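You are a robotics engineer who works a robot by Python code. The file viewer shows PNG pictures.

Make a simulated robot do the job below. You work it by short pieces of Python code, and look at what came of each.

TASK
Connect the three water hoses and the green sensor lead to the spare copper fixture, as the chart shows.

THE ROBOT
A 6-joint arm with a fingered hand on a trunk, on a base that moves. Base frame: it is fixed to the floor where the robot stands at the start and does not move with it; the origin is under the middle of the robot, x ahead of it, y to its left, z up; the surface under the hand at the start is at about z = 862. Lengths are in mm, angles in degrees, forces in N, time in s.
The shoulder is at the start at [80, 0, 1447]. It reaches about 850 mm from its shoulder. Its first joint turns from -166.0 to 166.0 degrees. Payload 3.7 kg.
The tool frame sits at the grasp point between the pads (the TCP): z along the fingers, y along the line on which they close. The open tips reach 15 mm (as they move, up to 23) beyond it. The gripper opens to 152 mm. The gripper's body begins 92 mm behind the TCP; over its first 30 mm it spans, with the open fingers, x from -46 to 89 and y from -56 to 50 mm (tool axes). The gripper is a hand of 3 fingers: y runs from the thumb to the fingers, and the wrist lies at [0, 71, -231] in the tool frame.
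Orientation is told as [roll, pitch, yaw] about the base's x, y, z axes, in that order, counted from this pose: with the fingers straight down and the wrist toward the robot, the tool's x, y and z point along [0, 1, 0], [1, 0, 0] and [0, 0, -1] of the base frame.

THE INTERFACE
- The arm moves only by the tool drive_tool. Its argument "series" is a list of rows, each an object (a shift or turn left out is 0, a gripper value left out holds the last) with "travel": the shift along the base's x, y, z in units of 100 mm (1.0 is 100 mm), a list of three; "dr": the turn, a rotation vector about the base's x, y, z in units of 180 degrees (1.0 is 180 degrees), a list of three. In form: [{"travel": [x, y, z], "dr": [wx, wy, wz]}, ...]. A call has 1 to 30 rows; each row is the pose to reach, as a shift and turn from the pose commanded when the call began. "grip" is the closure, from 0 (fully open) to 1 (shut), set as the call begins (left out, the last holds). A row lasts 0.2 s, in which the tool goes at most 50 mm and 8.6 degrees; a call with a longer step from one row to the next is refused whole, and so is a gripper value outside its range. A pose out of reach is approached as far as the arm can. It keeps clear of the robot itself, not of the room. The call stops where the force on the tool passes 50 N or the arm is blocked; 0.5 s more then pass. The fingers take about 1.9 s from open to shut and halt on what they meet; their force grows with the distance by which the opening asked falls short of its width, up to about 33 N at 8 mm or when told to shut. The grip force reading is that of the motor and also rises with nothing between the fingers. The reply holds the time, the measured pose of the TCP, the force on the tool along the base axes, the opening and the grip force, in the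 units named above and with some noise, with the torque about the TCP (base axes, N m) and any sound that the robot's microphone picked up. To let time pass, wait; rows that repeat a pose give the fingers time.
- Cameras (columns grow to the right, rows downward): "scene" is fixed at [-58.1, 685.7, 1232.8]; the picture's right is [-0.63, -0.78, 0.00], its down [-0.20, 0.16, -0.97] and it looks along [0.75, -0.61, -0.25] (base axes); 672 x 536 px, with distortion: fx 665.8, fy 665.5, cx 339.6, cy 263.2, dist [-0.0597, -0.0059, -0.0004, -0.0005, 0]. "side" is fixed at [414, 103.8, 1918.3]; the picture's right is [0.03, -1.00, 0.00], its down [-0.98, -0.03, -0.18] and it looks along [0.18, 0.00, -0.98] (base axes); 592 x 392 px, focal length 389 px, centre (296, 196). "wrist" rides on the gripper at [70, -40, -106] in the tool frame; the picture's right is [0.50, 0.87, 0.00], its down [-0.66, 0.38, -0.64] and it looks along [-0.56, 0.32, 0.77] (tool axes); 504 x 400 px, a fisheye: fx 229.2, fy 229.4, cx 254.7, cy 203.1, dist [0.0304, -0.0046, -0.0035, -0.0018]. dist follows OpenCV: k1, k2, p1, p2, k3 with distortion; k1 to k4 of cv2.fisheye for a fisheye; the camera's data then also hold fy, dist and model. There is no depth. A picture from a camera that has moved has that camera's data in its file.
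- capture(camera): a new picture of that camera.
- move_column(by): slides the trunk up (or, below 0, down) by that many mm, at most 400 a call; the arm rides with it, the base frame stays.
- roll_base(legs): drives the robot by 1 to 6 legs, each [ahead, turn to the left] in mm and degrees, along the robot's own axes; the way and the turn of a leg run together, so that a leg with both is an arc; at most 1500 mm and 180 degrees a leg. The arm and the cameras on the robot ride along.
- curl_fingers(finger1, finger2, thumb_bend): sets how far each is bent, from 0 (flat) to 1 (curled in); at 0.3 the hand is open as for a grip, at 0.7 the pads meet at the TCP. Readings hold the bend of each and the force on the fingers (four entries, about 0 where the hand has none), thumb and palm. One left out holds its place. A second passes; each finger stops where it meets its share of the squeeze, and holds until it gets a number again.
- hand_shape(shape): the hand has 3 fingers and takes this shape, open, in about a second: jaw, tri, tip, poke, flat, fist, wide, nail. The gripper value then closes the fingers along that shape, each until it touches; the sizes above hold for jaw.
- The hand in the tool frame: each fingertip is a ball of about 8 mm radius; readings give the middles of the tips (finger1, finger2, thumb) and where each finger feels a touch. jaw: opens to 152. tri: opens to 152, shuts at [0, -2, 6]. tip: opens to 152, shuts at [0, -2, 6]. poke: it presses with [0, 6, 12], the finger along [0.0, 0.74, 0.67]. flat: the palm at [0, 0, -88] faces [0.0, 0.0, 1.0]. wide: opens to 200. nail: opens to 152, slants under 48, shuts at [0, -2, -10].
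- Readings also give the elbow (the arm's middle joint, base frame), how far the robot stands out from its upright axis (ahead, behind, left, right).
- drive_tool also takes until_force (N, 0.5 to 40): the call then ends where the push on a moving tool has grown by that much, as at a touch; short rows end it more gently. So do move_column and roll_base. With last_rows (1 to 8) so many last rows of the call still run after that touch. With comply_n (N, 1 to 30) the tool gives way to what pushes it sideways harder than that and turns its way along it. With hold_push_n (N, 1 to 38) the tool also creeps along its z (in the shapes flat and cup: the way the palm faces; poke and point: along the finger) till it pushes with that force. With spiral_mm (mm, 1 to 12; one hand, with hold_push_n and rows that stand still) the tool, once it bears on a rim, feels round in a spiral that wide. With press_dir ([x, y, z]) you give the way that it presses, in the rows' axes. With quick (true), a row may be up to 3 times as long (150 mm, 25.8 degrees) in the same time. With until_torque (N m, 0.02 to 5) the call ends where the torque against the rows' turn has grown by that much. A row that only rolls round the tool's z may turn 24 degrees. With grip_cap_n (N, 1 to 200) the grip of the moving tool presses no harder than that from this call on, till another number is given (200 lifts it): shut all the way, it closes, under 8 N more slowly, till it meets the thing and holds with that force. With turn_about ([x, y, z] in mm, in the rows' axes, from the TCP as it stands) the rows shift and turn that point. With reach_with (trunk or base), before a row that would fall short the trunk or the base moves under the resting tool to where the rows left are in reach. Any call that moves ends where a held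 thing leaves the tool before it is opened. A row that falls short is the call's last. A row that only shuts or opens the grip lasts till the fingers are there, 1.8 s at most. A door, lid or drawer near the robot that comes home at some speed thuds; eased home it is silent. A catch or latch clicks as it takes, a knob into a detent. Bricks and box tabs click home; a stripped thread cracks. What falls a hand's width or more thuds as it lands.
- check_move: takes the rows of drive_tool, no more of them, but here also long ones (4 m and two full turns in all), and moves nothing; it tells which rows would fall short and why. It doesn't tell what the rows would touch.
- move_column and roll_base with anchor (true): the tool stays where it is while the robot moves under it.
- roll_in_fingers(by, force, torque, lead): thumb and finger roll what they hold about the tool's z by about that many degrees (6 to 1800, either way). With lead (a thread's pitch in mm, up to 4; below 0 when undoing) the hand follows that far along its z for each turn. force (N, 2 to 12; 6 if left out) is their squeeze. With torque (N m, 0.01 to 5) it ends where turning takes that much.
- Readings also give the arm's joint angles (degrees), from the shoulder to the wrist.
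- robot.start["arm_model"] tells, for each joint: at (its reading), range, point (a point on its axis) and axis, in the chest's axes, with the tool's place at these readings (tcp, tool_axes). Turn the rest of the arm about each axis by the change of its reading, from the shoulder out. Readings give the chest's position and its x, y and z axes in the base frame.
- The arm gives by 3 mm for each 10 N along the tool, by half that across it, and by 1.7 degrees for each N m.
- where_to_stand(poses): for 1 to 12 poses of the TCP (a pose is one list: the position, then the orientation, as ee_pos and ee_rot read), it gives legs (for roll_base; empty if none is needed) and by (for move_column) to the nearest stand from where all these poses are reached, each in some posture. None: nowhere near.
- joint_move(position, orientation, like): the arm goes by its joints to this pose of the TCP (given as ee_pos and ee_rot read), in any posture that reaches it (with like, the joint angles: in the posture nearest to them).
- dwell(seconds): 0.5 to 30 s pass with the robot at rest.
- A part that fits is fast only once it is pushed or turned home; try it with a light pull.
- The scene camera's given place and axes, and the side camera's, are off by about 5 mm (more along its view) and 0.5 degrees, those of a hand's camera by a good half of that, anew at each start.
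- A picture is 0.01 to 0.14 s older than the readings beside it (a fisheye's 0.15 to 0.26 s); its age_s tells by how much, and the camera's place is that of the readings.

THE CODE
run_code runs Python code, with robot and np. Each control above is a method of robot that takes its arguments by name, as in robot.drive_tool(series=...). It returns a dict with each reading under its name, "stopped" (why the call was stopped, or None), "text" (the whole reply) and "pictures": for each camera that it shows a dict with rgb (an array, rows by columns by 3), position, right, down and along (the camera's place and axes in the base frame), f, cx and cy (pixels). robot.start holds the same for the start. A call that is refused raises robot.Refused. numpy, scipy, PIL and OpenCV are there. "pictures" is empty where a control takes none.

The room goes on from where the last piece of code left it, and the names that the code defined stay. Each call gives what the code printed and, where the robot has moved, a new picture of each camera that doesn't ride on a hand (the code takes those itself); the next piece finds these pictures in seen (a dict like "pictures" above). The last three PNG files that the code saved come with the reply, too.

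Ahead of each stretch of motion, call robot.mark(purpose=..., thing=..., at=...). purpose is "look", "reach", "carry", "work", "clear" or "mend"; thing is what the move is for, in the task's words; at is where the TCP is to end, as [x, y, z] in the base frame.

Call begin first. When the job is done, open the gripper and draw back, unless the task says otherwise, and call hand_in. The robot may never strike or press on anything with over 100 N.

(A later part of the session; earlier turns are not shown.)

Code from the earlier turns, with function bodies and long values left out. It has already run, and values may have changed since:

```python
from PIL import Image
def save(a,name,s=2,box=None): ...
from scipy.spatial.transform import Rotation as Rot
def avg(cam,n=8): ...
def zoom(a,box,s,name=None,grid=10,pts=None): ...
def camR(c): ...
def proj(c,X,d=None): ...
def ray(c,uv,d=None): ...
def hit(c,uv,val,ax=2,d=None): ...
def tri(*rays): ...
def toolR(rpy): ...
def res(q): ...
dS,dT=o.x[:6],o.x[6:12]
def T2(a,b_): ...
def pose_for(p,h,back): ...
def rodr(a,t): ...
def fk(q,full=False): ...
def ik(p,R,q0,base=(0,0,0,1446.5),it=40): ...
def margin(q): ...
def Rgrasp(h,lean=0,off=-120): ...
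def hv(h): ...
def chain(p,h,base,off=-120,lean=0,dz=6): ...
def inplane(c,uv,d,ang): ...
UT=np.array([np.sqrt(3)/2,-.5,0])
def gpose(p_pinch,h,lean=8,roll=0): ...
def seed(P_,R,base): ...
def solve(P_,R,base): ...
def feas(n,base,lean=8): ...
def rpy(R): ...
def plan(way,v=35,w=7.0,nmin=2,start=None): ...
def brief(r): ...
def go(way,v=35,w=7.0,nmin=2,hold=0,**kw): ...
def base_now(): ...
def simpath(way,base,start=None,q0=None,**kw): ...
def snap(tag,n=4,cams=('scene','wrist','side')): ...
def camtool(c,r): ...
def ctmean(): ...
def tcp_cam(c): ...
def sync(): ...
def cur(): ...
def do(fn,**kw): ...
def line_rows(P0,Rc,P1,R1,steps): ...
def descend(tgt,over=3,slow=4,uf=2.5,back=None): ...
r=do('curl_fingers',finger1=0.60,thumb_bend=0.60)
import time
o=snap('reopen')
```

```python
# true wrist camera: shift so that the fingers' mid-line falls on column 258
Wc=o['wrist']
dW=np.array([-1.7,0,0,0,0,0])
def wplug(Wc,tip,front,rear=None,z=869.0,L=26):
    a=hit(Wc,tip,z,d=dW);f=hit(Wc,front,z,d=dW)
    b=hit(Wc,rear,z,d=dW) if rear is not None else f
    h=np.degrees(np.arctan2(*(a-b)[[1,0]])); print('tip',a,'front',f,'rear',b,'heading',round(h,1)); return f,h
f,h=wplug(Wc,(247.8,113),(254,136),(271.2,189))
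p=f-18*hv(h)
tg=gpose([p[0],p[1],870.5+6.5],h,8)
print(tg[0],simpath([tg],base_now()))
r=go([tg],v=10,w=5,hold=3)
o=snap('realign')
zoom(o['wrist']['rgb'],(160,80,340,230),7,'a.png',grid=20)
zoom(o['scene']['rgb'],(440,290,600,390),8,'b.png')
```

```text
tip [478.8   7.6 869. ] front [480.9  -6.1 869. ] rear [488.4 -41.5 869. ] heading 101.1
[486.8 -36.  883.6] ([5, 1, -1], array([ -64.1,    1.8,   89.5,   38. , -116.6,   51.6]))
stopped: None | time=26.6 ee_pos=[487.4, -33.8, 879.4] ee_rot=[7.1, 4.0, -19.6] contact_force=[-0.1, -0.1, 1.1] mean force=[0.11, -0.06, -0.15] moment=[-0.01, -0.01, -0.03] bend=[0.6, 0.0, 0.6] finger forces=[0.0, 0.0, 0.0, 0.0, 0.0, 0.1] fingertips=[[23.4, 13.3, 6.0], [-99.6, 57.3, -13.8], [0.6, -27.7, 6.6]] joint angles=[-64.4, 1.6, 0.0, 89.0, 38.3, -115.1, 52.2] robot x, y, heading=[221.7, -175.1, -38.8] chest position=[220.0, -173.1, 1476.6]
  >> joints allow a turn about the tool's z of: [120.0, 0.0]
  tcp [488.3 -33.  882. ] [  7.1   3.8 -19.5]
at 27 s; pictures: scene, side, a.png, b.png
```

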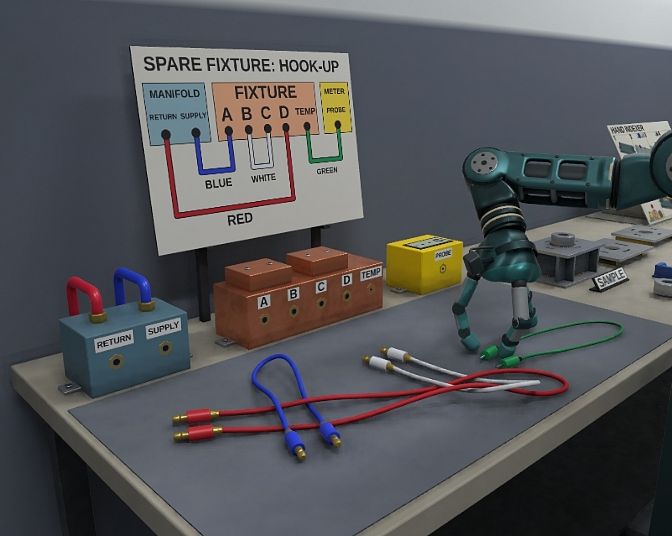

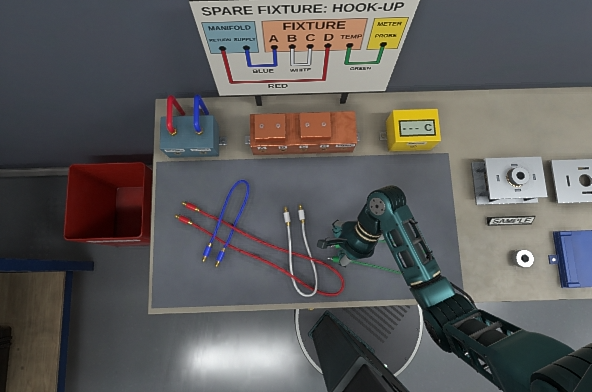

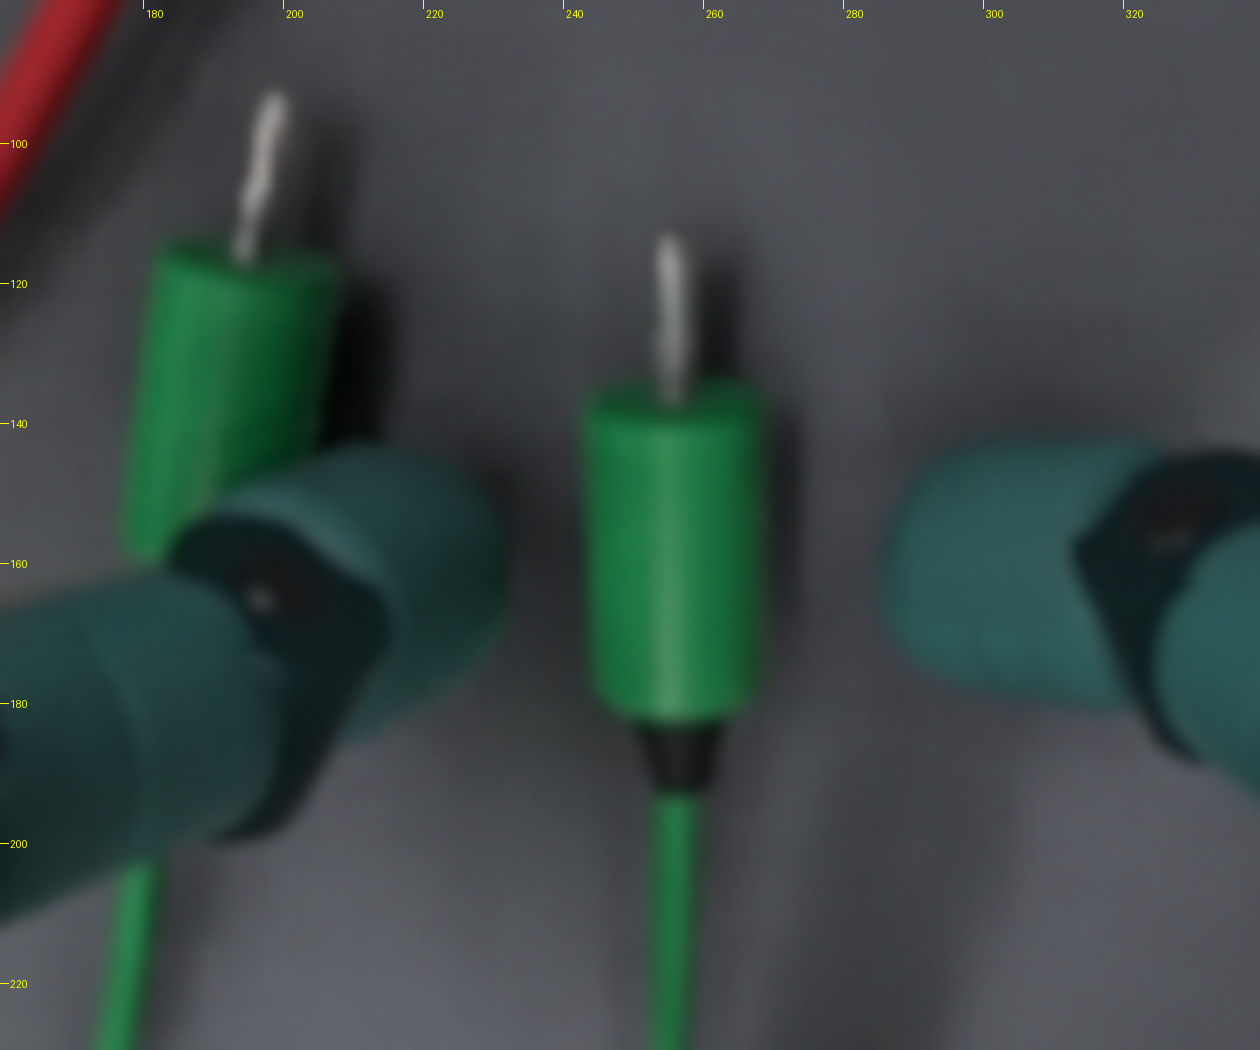

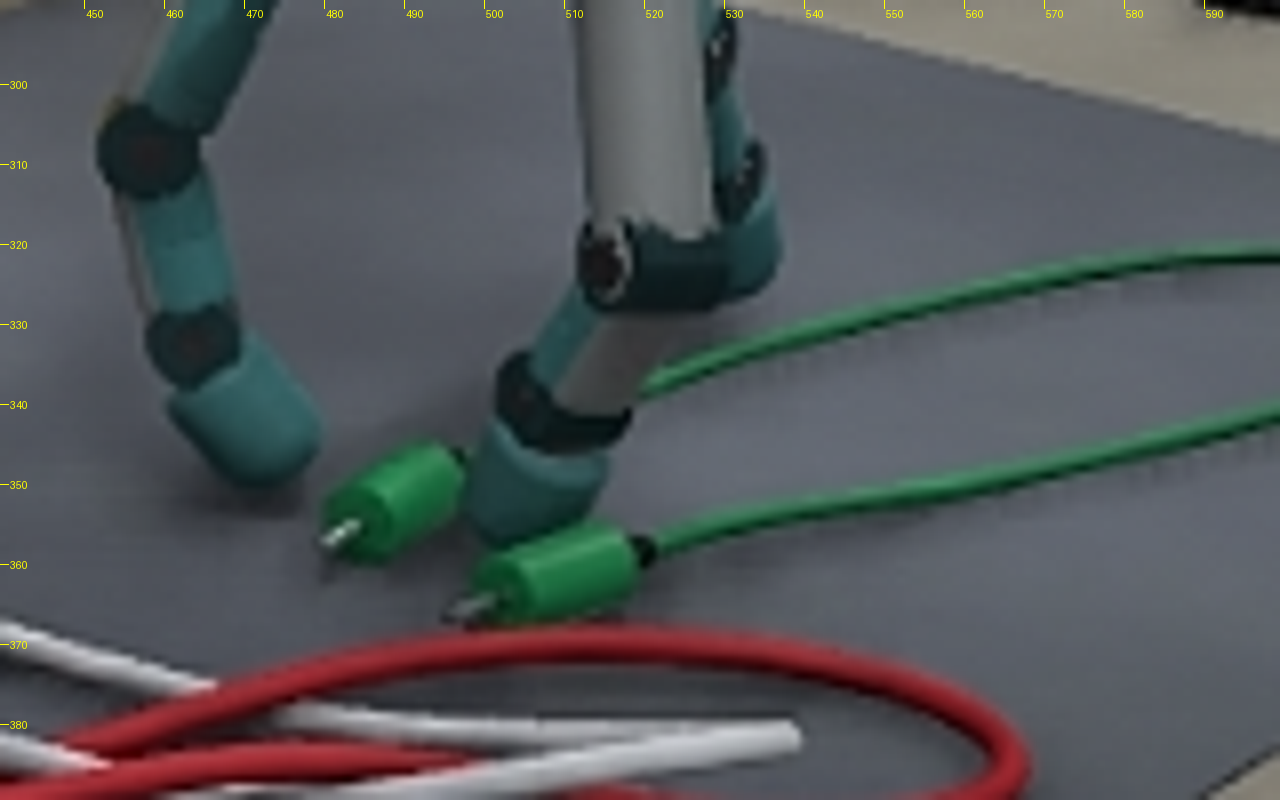

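```python
print([robot.capture(camera='wrist')['pictures']['wrist']['position'].tolist() for _ in range(3)])
d=-1.9*hv(11)+[0,0,-2.3]
r=do('drive_tool',series=[{'travel':(d*f/100).tolist()} for f in (.5,1,1)])
o=snap('pre',n=2,cams=('wrist',))
a=zoom(o['wrist']['rgb'],(200,100,320,210),6,grid=20)
r=do('curl_fingers',finger1=0.68,thumb_bend=0.68)
print(r['grasp_force'],r['gripper_width'])
o=snap('grip2')
b=zoom(o['wrist']['rgb'],(200,100,320,210),6,grid=20)
def side_by(ims,name):
    W=sum(i.width for i in ims);H=max(i.height for i in ims);im=Image.new('RGB',(W,H));x=0
    for i in ims: im.paste(i,(x,0));x+=i.width
    im.save(name)
side_by([a,b],'a.png')
zoom(o['scene']['rgb'],(440,290,600,390),8,'b.png')
```

```text
[[476.4, 30.1, 998.7], [476.4, 30.1, 998.7], [476.4, 30.1, 998.7]]
stopped: None | time=27.3 ee_pos=[484.7, -34.1, 878.6] ee_rot=[7.1, 4.0, -19.6] contact_force=[-0.4, 0.3, 0.0] moment=[-0.02, -0.01, 0.01] bend=[0.6, 0.0, 0.6] finger forces=[0.0, 0.1, 0.0, 0.0, 0.0, 0.0] fingertips=[[23.4, 13.3, 6.0], [-99.6, 57.3, -13.8], [0.6, -27.7, 6.6]] joint angles=[-64.5, 1.1, 0.0, 88.9, 38.1, -114.7, 51.9] robot x, y, heading=[221.7, -175.1, -38.8] chest position=[219.9, -173.2, 1476.6]
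  >> joints allow a turn about the tool's z of: [120.0, 0.0]
  tcp [485.5 -33.6 878.4] [  7.1   3.8 -19.7]
stopped: None | time=28.6 ee_pos=[485.3, -32.7, 879.1] ee_rot=[7.2, 3.8, -19.6] contact_force=[1.1, 2.0, 3.0] mean force=[0.39, 0.6, 1.41] moment=[0.03, -0.01, 0.02] bend=[0.66, 0.0, 0.68] finger forces=[12.0, 0.0, 0.0, 0.1, 10.6, 0.0] fingertips=[[12.5, 8.3, 8.2], [-99.6, 57.3, -13.8], [0.7, -14.4, 7.5]] joint angles=[-64.5, 1.2, 0.0, 89.1, 38.2, -114.8, 52.0] robot x, y, heading=[221.7, -175.1, -38.8] chest position=[220.0, -172.9, 1476.6]
  >> touch: [[10.8, 3.2, 10.1], -, [1.9, -8.8, 8.7]]
  tcp [484.7 -33.9 880. ] [  7.2   3.9 -19.6]
11.4 9.7
at 29 s; pictures: scene, side, a.png, b.png
```

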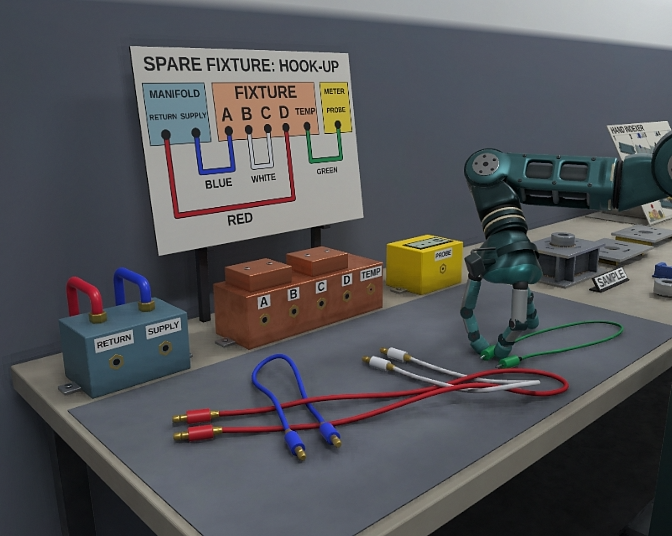

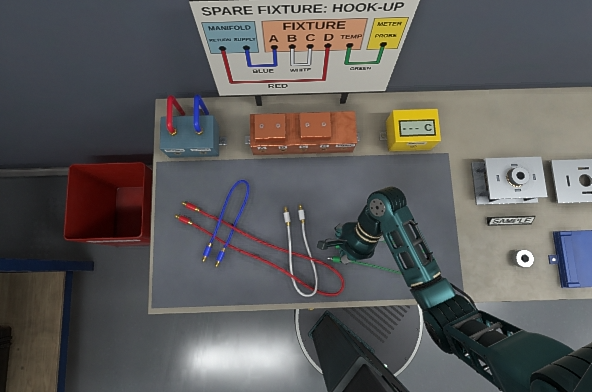

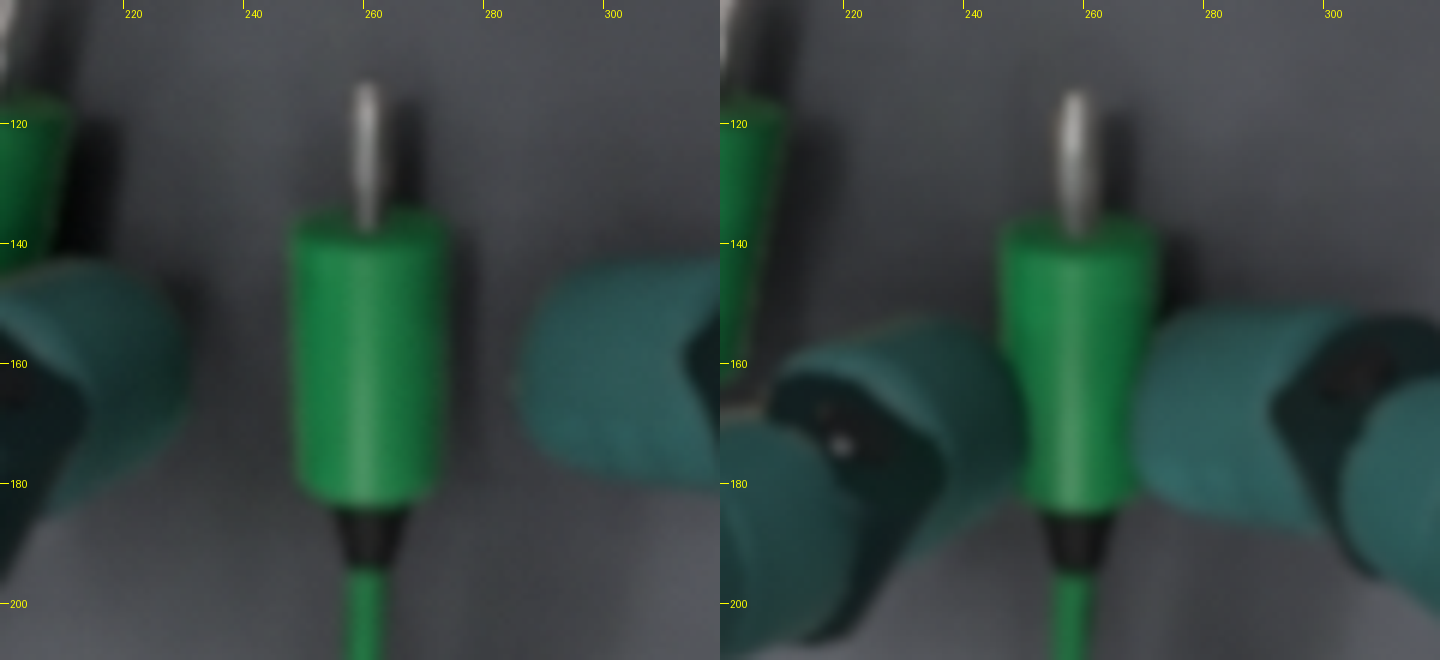

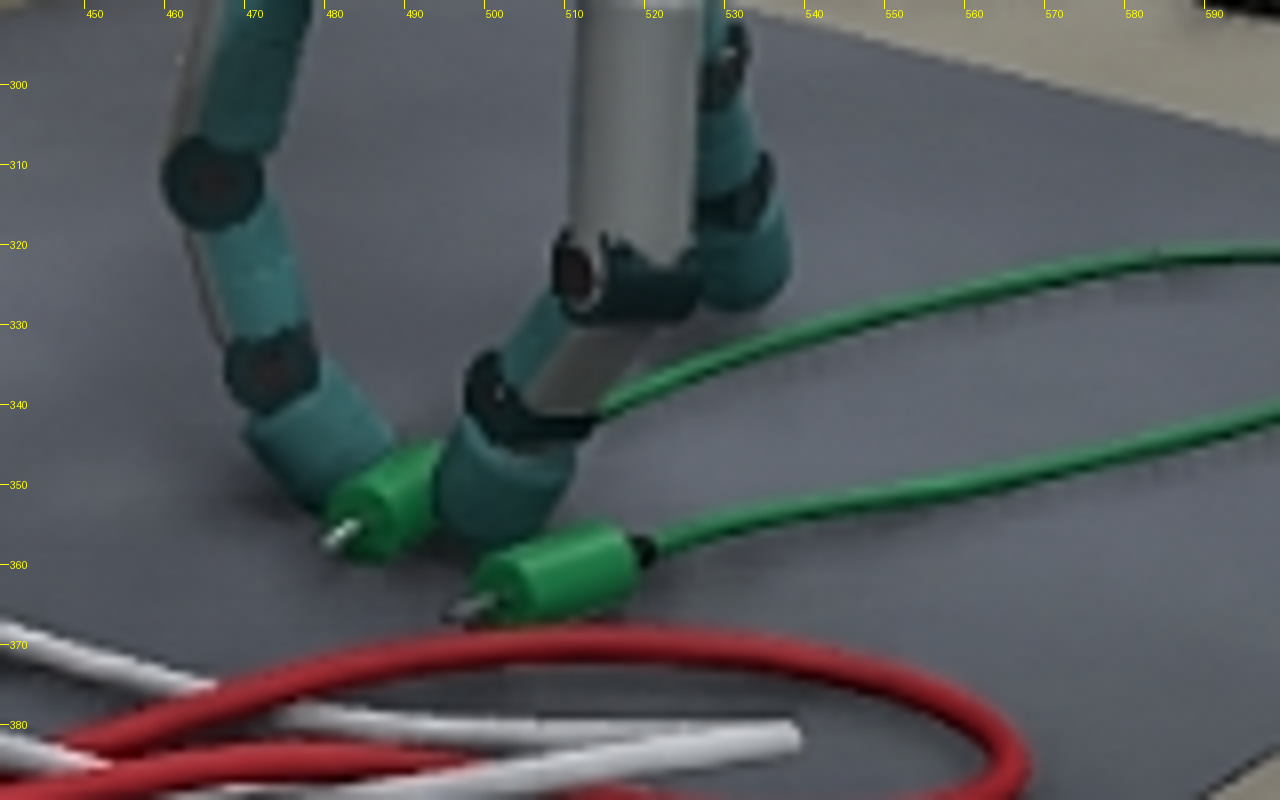

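```python
robot.mark(purpose='carry',thing='green sensor lead plug',at=[715,-216,905])
PIN=UT*8.0+[0,0,9.5]
P_,R_=cur(); pin=P_+R_@PIN; print(pin)
way=[gpose(pin+[1,-1,8],98,8),gpose(pin+[18,-6,28],86,8)]
print(simpath(way,base_now(),v=10,w=4))
r=go(way,v=10,w=4)
o=snap('lift2')
a=zoom(o['wrist']['rgb'],(200,100,320,210),6,grid=20)
P_,R_=cur();c=proj(o['scene'],P_+R_@PIN,dS)[0].astype(int)
b=zoom(o['scene']['rgb'],(c[0]-40,c[1]-35,c[0]+40,c[1]+30),10)
side_by([a,b],'a.png')
```

```text
[483.1 -24.7 871.7]
([0, 0, 0, 0, 1], array([ -60.6,   -0.5,   97.4,   43. , -113.3,   65.4]))
stopped: stopped in row 4: the held thing left the tool; the commanded pose is now the measured one | time=29.8 ee_pos=[488.8, -36.5, 894.9] ee_rot=[6.8, 4.0, -25.7] contact_force=[0.4, 0.0, -0.8] moment=[-0.03, 0.02, 0.01] bend=[0.68, 0.0, 0.68] finger forces=[0.0, 0.0, 0.1, 0.0, 0.0, 0.0] fingertips=[[10.1, 5.8, 5.4], [-99.6, 57.3, -13.8], [0.0, -12.0, 5.9]] joint angles=[-63.1, 0.1, 0.0, 93.7, 40.7, -114.8, 58.6] robot x, y, heading=[221.7, -175.1, -38.8] chest position=[220.0, -173.0, 1476.6]
  >> joints allow a turn about the tool's z of: [110.0, 0.0]
  >> stopped in row 4: the held thing left the tool; the commanded pose is now the measured one
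  tcp [490.  -37.2 894.3] [  6.8   4.  -25.7]
at 30 s; pictures: scene, side, a.png
```

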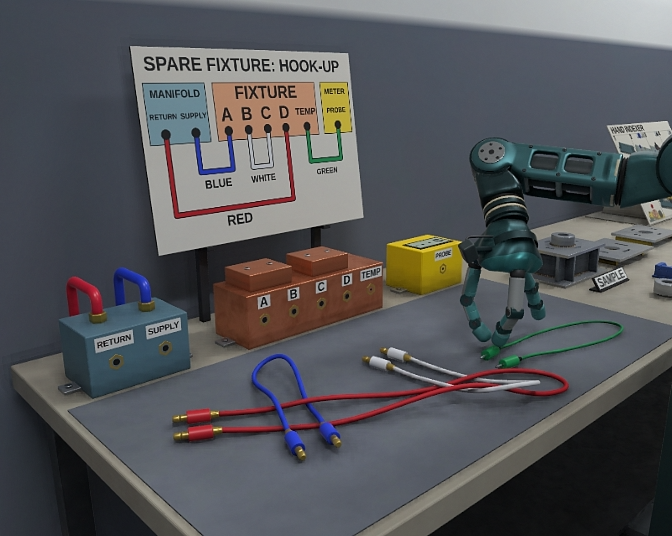

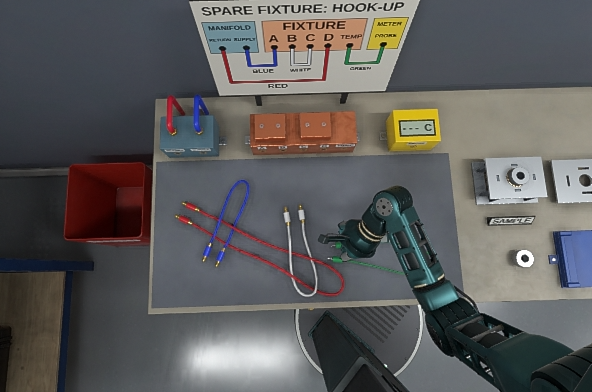

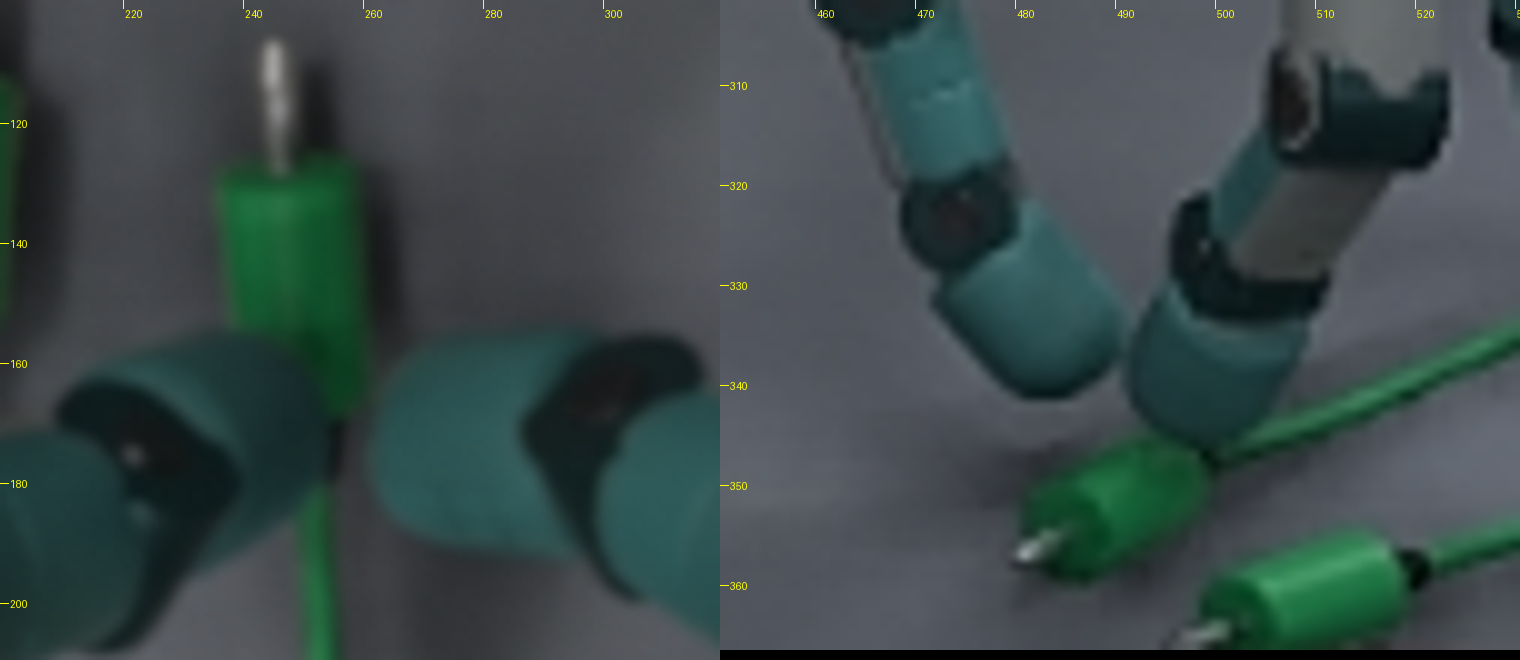

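```python
robot.mark(purpose='mend',thing='green sensor lead plug',at=[482,-31,877])
Wc=o['wrist']
f,h=wplug(Wc,(244.8,106),(246.2,127.7),None)
r=do('curl_fingers',finger1=0.615,thumb_bend=0.615)
o=snap('reopen2')
zoom(o['wrist']['rgb'],(180,80,340,230),7,'a.png',grid=10)
P_,R_=cur();c=proj(o['scene'],P_+R_@PIN,dS)[0].astype(int)
zoom(o['scene']['rgb'],(c[0]-40,c[1]-35,c[0]+40,c[1]+30),14,'b.png')
```

```text
tip [479.1   6.4 869. ] front [480.8  -7.3 869. ] rear [480.8  -7.3 869. ] heading 96.9
stopped: None | time=30.7 ee_pos=[489.0, -36.6, 895.1] ee_rot=[6.9, 3.8, -25.7] contact_force=[-0.9, 1.4, 0.0] mean force=[0.25, 0.26, -0.28] moment=[-0.01, 0.0, -0.01] bend=[0.61, 0.0, 0.61] finger forces=[0.0, 0.0, 0.0, 0.0, 0.0, 0.0] fingertips=[[21.7, 12.3, 5.5], [-99.6, 57.3, -13.8], [0.2, -25.3, 6.0]] joint angles=[-63.0, 0.1, 0.0, 93.7, 40.7, -114.8, 58.6] robot x, y, heading=[221.7, -175.1, -38.8] chest position=[220.0, -173.1, 1476.6]
  tcp [490.1 -37.3 894.6] [  6.9   4.  -25.7]
at 31 s; pictures: scene, side, a.png, b.png
```

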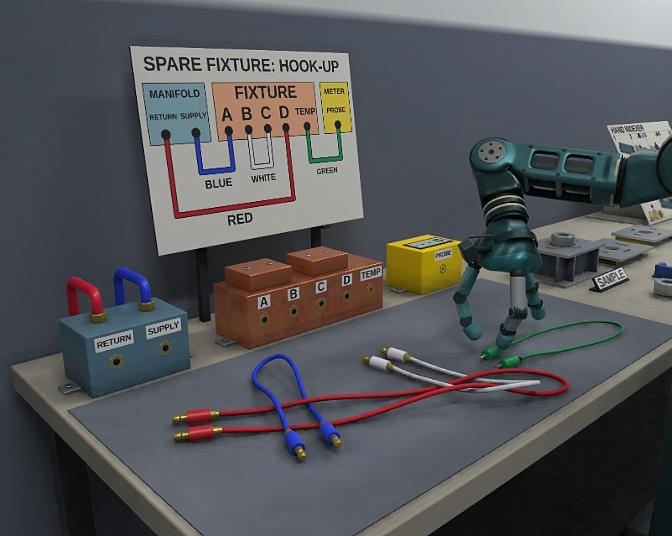

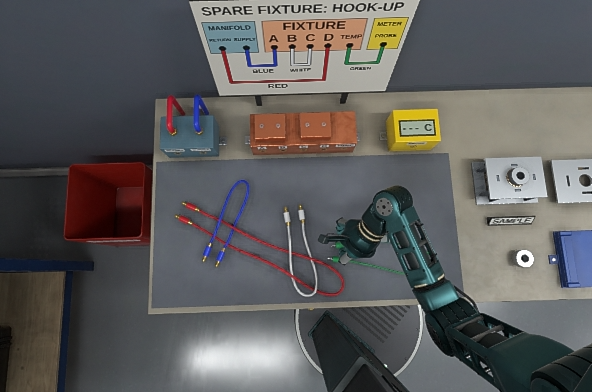

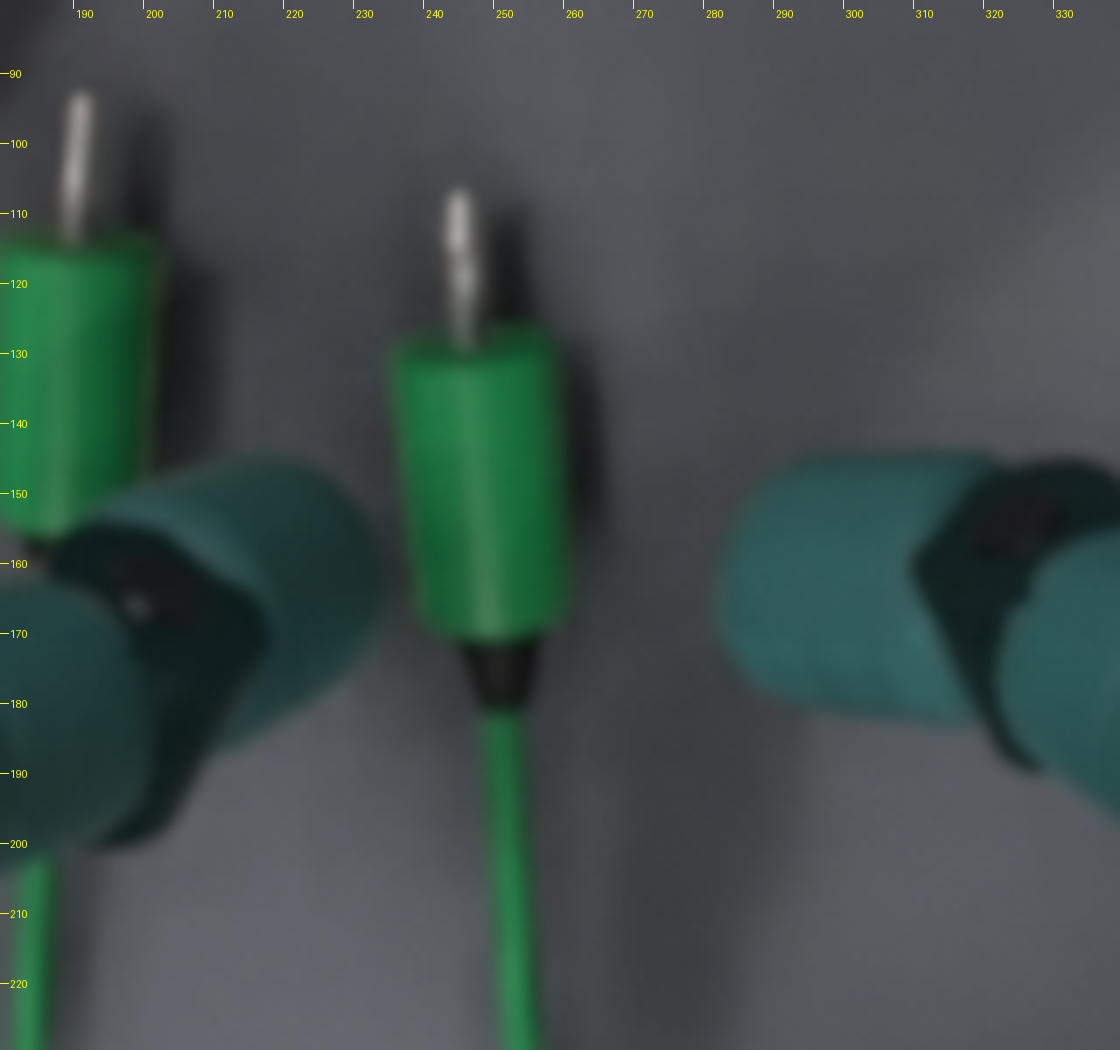

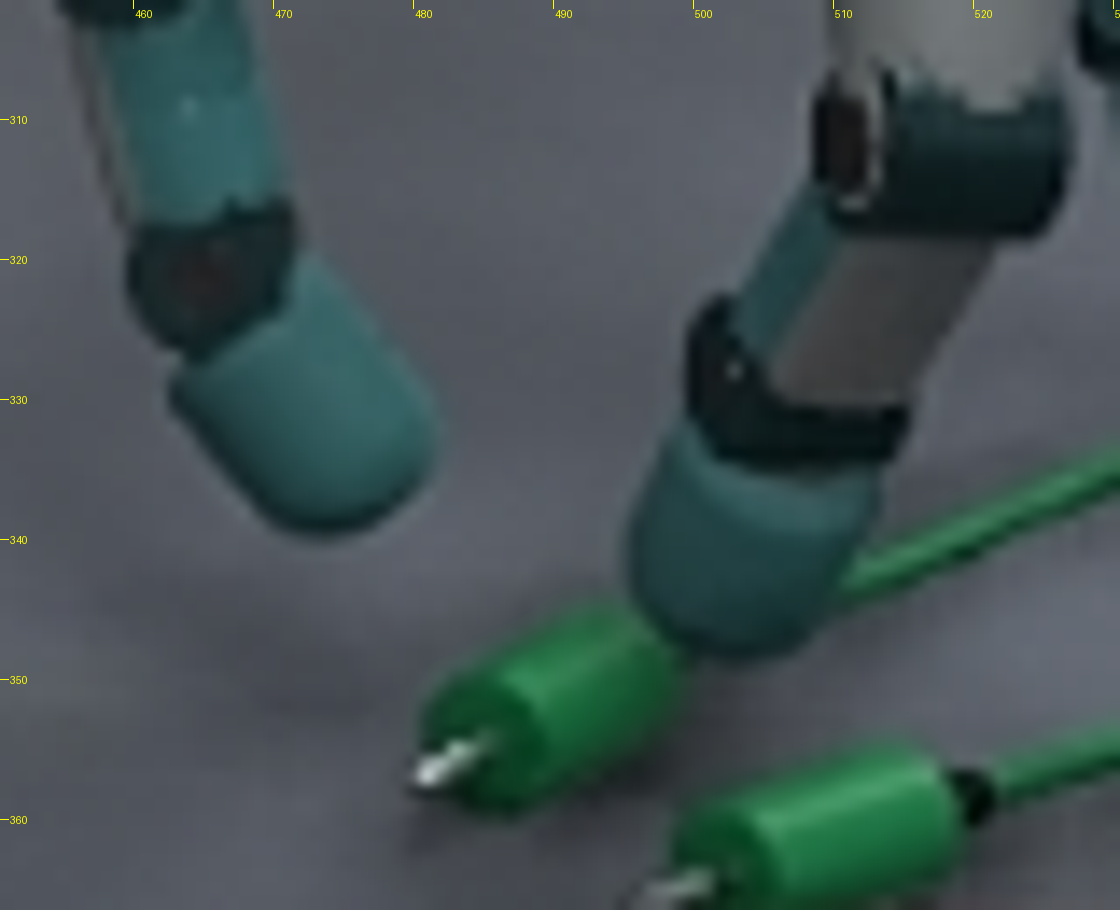

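```python
Wc=o['wrist']
f,h=wplug(Wc,(245,106.5),(246,128.5),(251,181))
p=f-18*hv(h)
tg=gpose([p[0],p[1],869.0],h,8); print(tg[0])
P0,Rc=cur(); P1,R1=tg; d=P1-P0; rv=Rot.from_matrix(R1@Rc.T).as_rotvec(); H=-d[2]
rows=[{'travel':[d[0]*.6/100,d[1]*.6/100,-.005],'dr':(rv*.6/np.pi).tolist()}]
for z in [2,6,10,H-5,H-4,H-3,H-2,H-1.3,H-.6,H,H+.6,H+1.2,H+1.8,H+2.4,H+3]:
    rows.append({'travel':[d[0]/100,d[1]/100,-z/100],'dr':(rv/np.pi).tolist()})
rows.append({'travel':[d[0]/100,d[1]/100,-(H+3-.7)/100],'dr':(rv/np.pi).tolist()})
r=do('drive_tool',series=rows,until_force=2.0,last_rows=1)
o=snap('pre3',n=3)
zoom(o['wrist']['rgb'],(200,100,320,210),7,'a.png',grid=10)
P_,R_=cur();c=proj(o['scene'],P_+R_@PIN,dS)[0].astype(int)
zoom(o['scene']['rgb'],(c[0]-40,c[1]-35,c[0]+40,c[1]+30),14,'b.png')
```

```text
tip [479.5   5.9 869. ] front [480.9  -8.  869. ] rear [486.4 -44.7 869. ] heading 97.8
[484.6 -35.  877.3]
stopped: None | time=35.1 ee_pos=[483.5, -33.0, 876.8] ee_rot=[7.0, 3.8, -22.3] contact_force=[0.6, -0.5, -0.4] moment=[0.0, 0.0, 0.01] bend=[0.61, 0.0, 0.61] finger forces=[0.0, 0.0, 0.0, 0.0, 0.1, 0.1] fingertips=[[22.0, 12.8, 6.1], [-99.6, 57.3, -13.8], [0.1, -26.1, 5.8]] joint angles=[-64.5, 0.4, 0.0, 89.6, 39.0, -113.0, 54.1] robot x, y, heading=[221.7, -175.1, -38.8] chest position=[220.0, -173.1, 1476.6]
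  >> joints allow a turn about the tool's z of: [110.0, 0.0]
  >> a touch in row 16; it went on from row 17
  tcp [484.  -33.4 877.9] [  7.    3.8 -22.2]
at 35 s; pictures: scene, side, a.png, b.png
```

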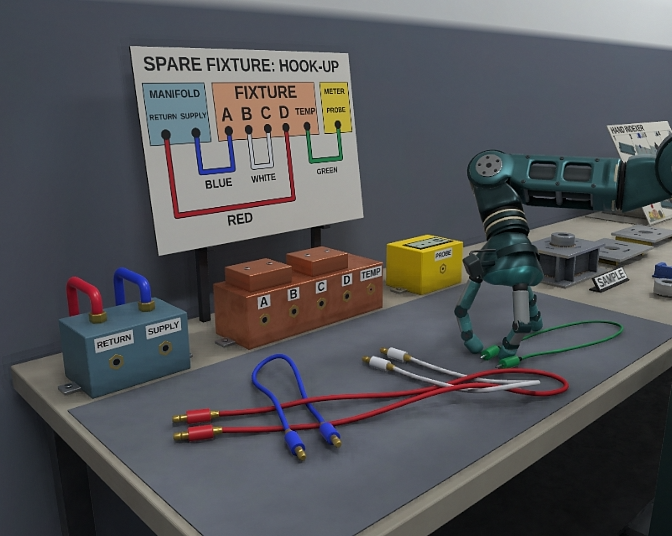

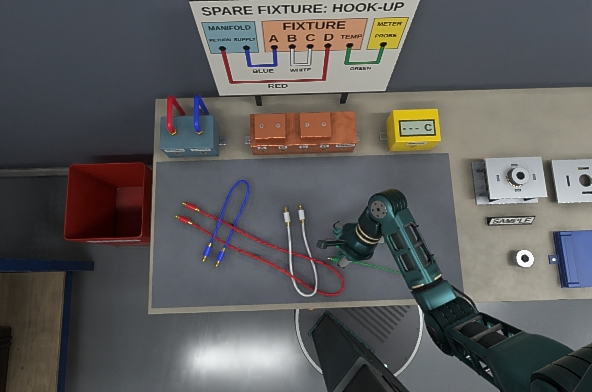

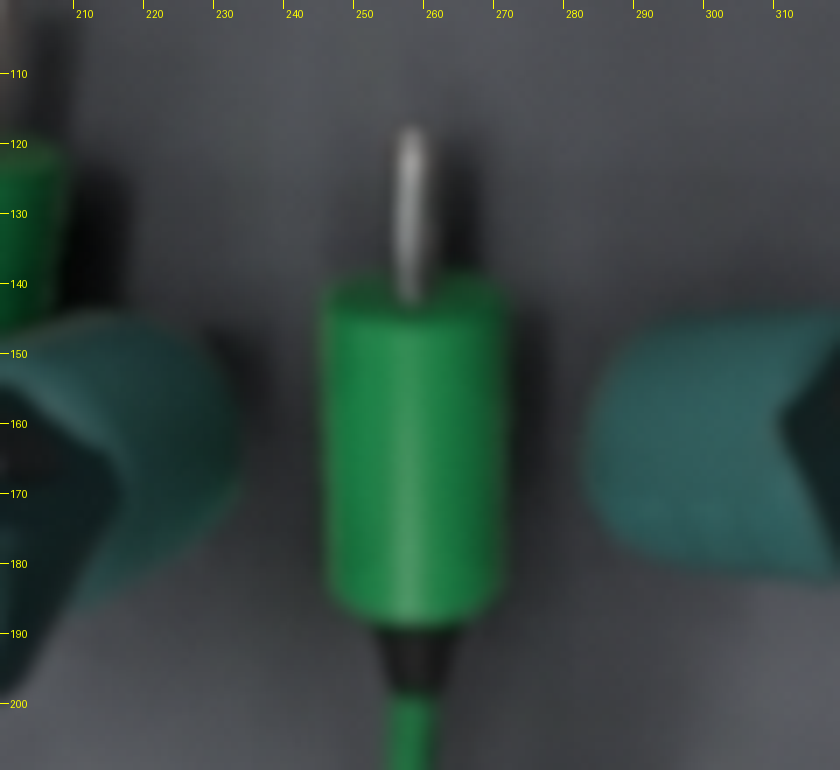

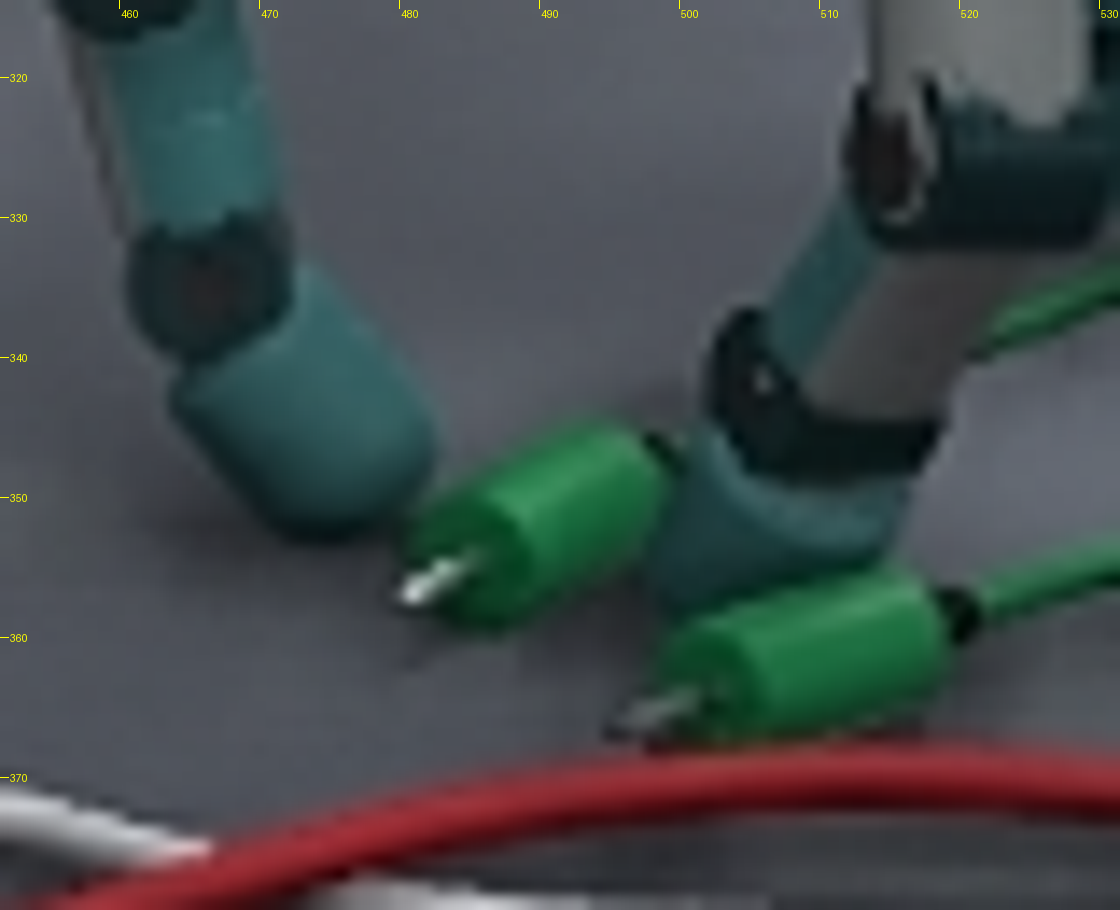

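```python
d=-2.2*hv(h)
r=do('drive_tool',series=[{'travel':(d/100).tolist()}])
r=do('curl_fingers',finger1=0.665,thumb_bend=0.665)
o=snap('grip3',n=3)
def views(o,box=(200,100,320,210),s=6,name='a.png',pt=None):
    a=zoom(o['wrist']['rgb'],box,s,grid=10)
    P_,R_=cur();c=proj(o['scene'],P_+R_@PIN if pt is None else pt,dS)[0].astype(int)
    b=zoom(o['scene']['rgb'],(c[0]-40,c[1]-35,c[0]+40,c[1]+30),11)
    side_by([a,b],name)
views(o)
```

```text
stopped: None | time=35.7 ee_pos=[483.4, -37.1, 877.3] ee_rot=[7.1, 3.9, -22.2] contact_force=[-0.2, 0.5, -0.1] moment=[-0.01, -0.02, -0.01] bend=[0.61, 0.0, 0.61] finger forces=[0.0, 0.0, 0.0, 0.0, 0.0, 0.1] fingertips=[[22.0, 12.8, 6.1], [-99.6, 57.3, -13.8], [0.1, -26.1, 5.8]] joint angles=[-63.8, 0.2, 0.0, 89.8, 38.8, -113.5, 53.5] robot x, y, heading=[221.7, -175.1, -38.8] chest position=[219.9, -173.2, 1476.6]
  >> joints allow a turn about the tool's z of: [110.0, 0.0]
  tcp [482.  -36.  877.9] [  7.    3.8 -22.3]
stopped: None | time=37.0 ee_pos=[483.7, -37.0, 877.6] ee_rot=[7.1, 3.8, -22.2] contact_force=[0.6, 0.6, 1.2] mean force=[0.2, 0.3, 0.71] moment=[0.0, 0.0, 0.01] bend=[0.66, 0.0, 0.65] finger forces=[3.6, 0.0, 0.1, 0.0, 2.5, 0.0] fingertips=[[13.7, 8.3, 6.6], [-99.6, 57.3, -13.8], [-0.1, -15.2, 5.9]] joint angles=[-63.8, 0.2, 0.0, 89.9, 38.8, -113.4, 53.6] robot x, y, heading=[221.7, -175.1, -38.8] chest position=[220.0, -173.1, 1476.6]
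  >> touch: [[11.0, 5.2, 10.6], -, [3.0, -9.7, 6.7]]
  tcp [482.4 -35.9 878.1] [  7.    3.7 -22.4]
at 37 s; pictures: scene, side, a.png
```

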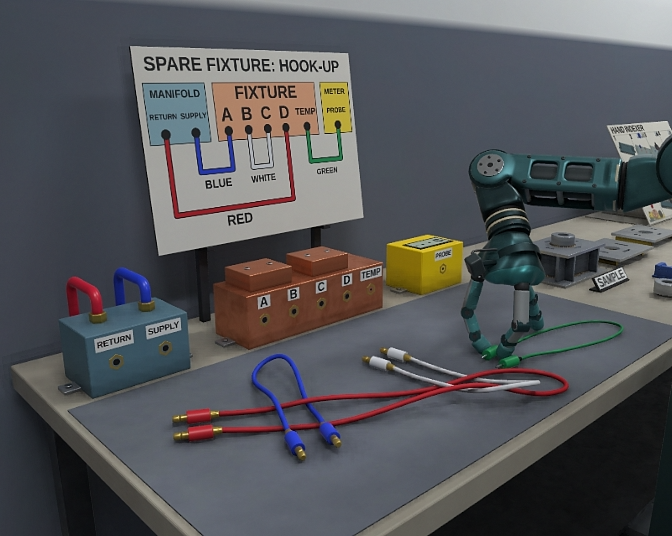

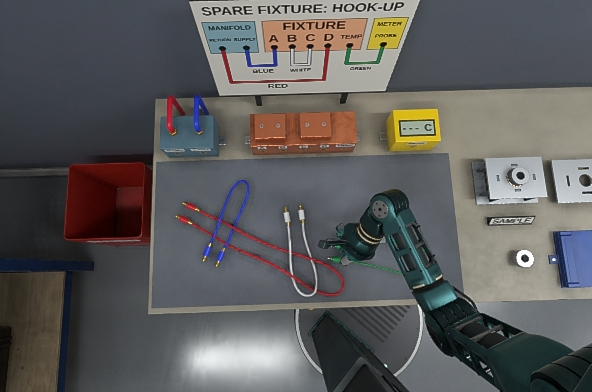

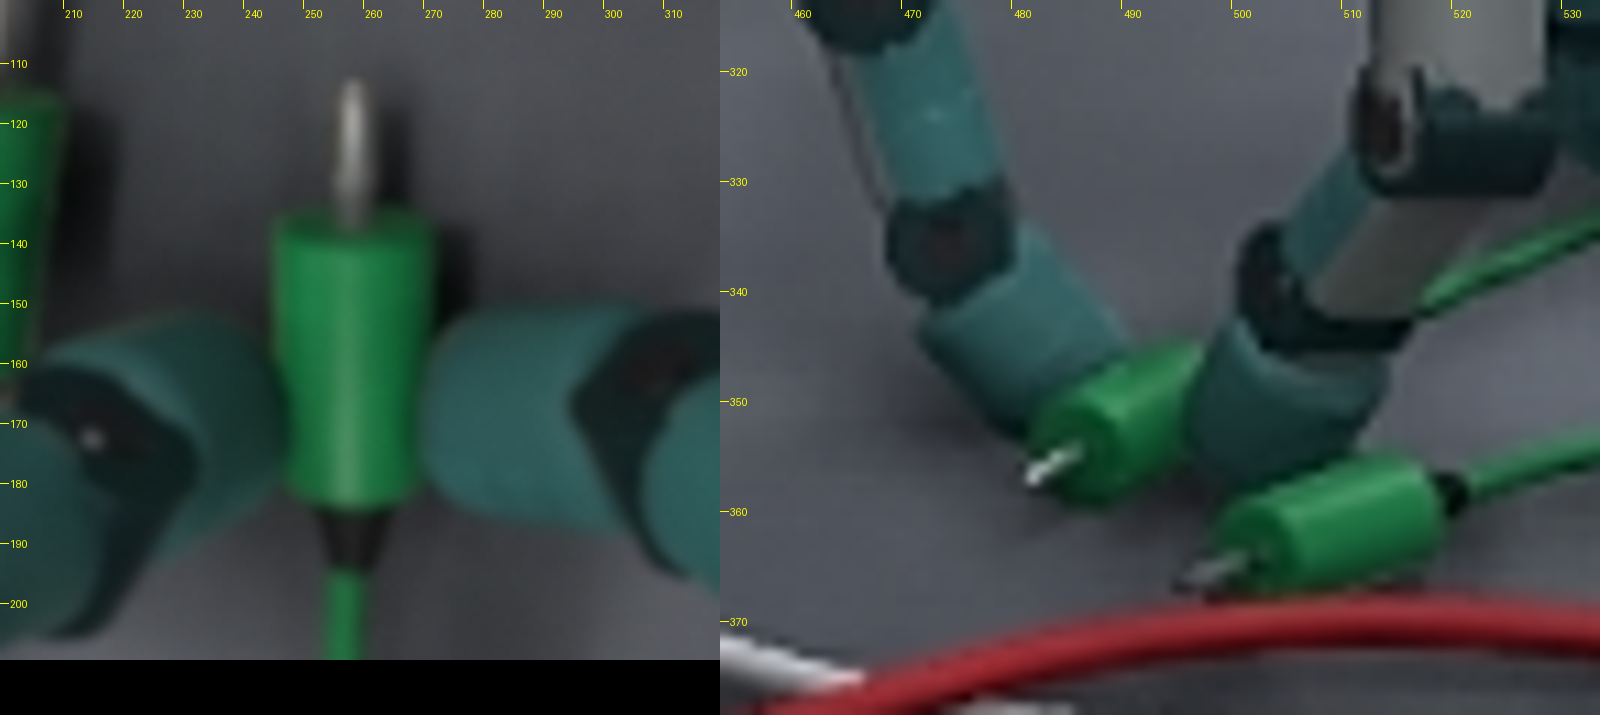

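```python
robot.mark(purpose='carry',thing='green sensor lead plug',at=[715,-216,905])
r=do('drive_tool',series=[{'travel':[0,0,z/100]} for z in (1,3,6,9,11)])
o=snap('lift3',n=3)
views(o)
```

```text
stopped: None | time=38.5 ee_pos=[485.7, -35.7, 886.5] ee_rot=[7.0, 3.8, -22.3] contact_force=[-0.3, -0.6, -0.7] moment=[0.03, 0.0, -0.02] bend=[0.66, 0.0, 0.66] finger forces=[1.4, 0.1, 0.0, 0.0, 1.4, 0.1] fingertips=[[12.2, 7.7, 6.7], [-99.6, 57.3, -13.8], [0.2, -16.6, 5.5]] joint angles=[-63.9, 0.1, 0.0, 92.0, 39.4, -115.0, 55.1] robot x, y, heading=[221.7, -175.1, -38.8] chest position=[220.0, -173.1, 1476.6]
  >> touch: [[10.0, 1.7, 7.5], -, [2.7, -11.9, 8.5]]
  >> joints allow a turn about the tool's z of: [110.0, 0.0]
  tcp [485.7 -35.2 886.8] [  7.1   3.8 -22.1]
at 39 s; pictures: scene, side, a.png
```

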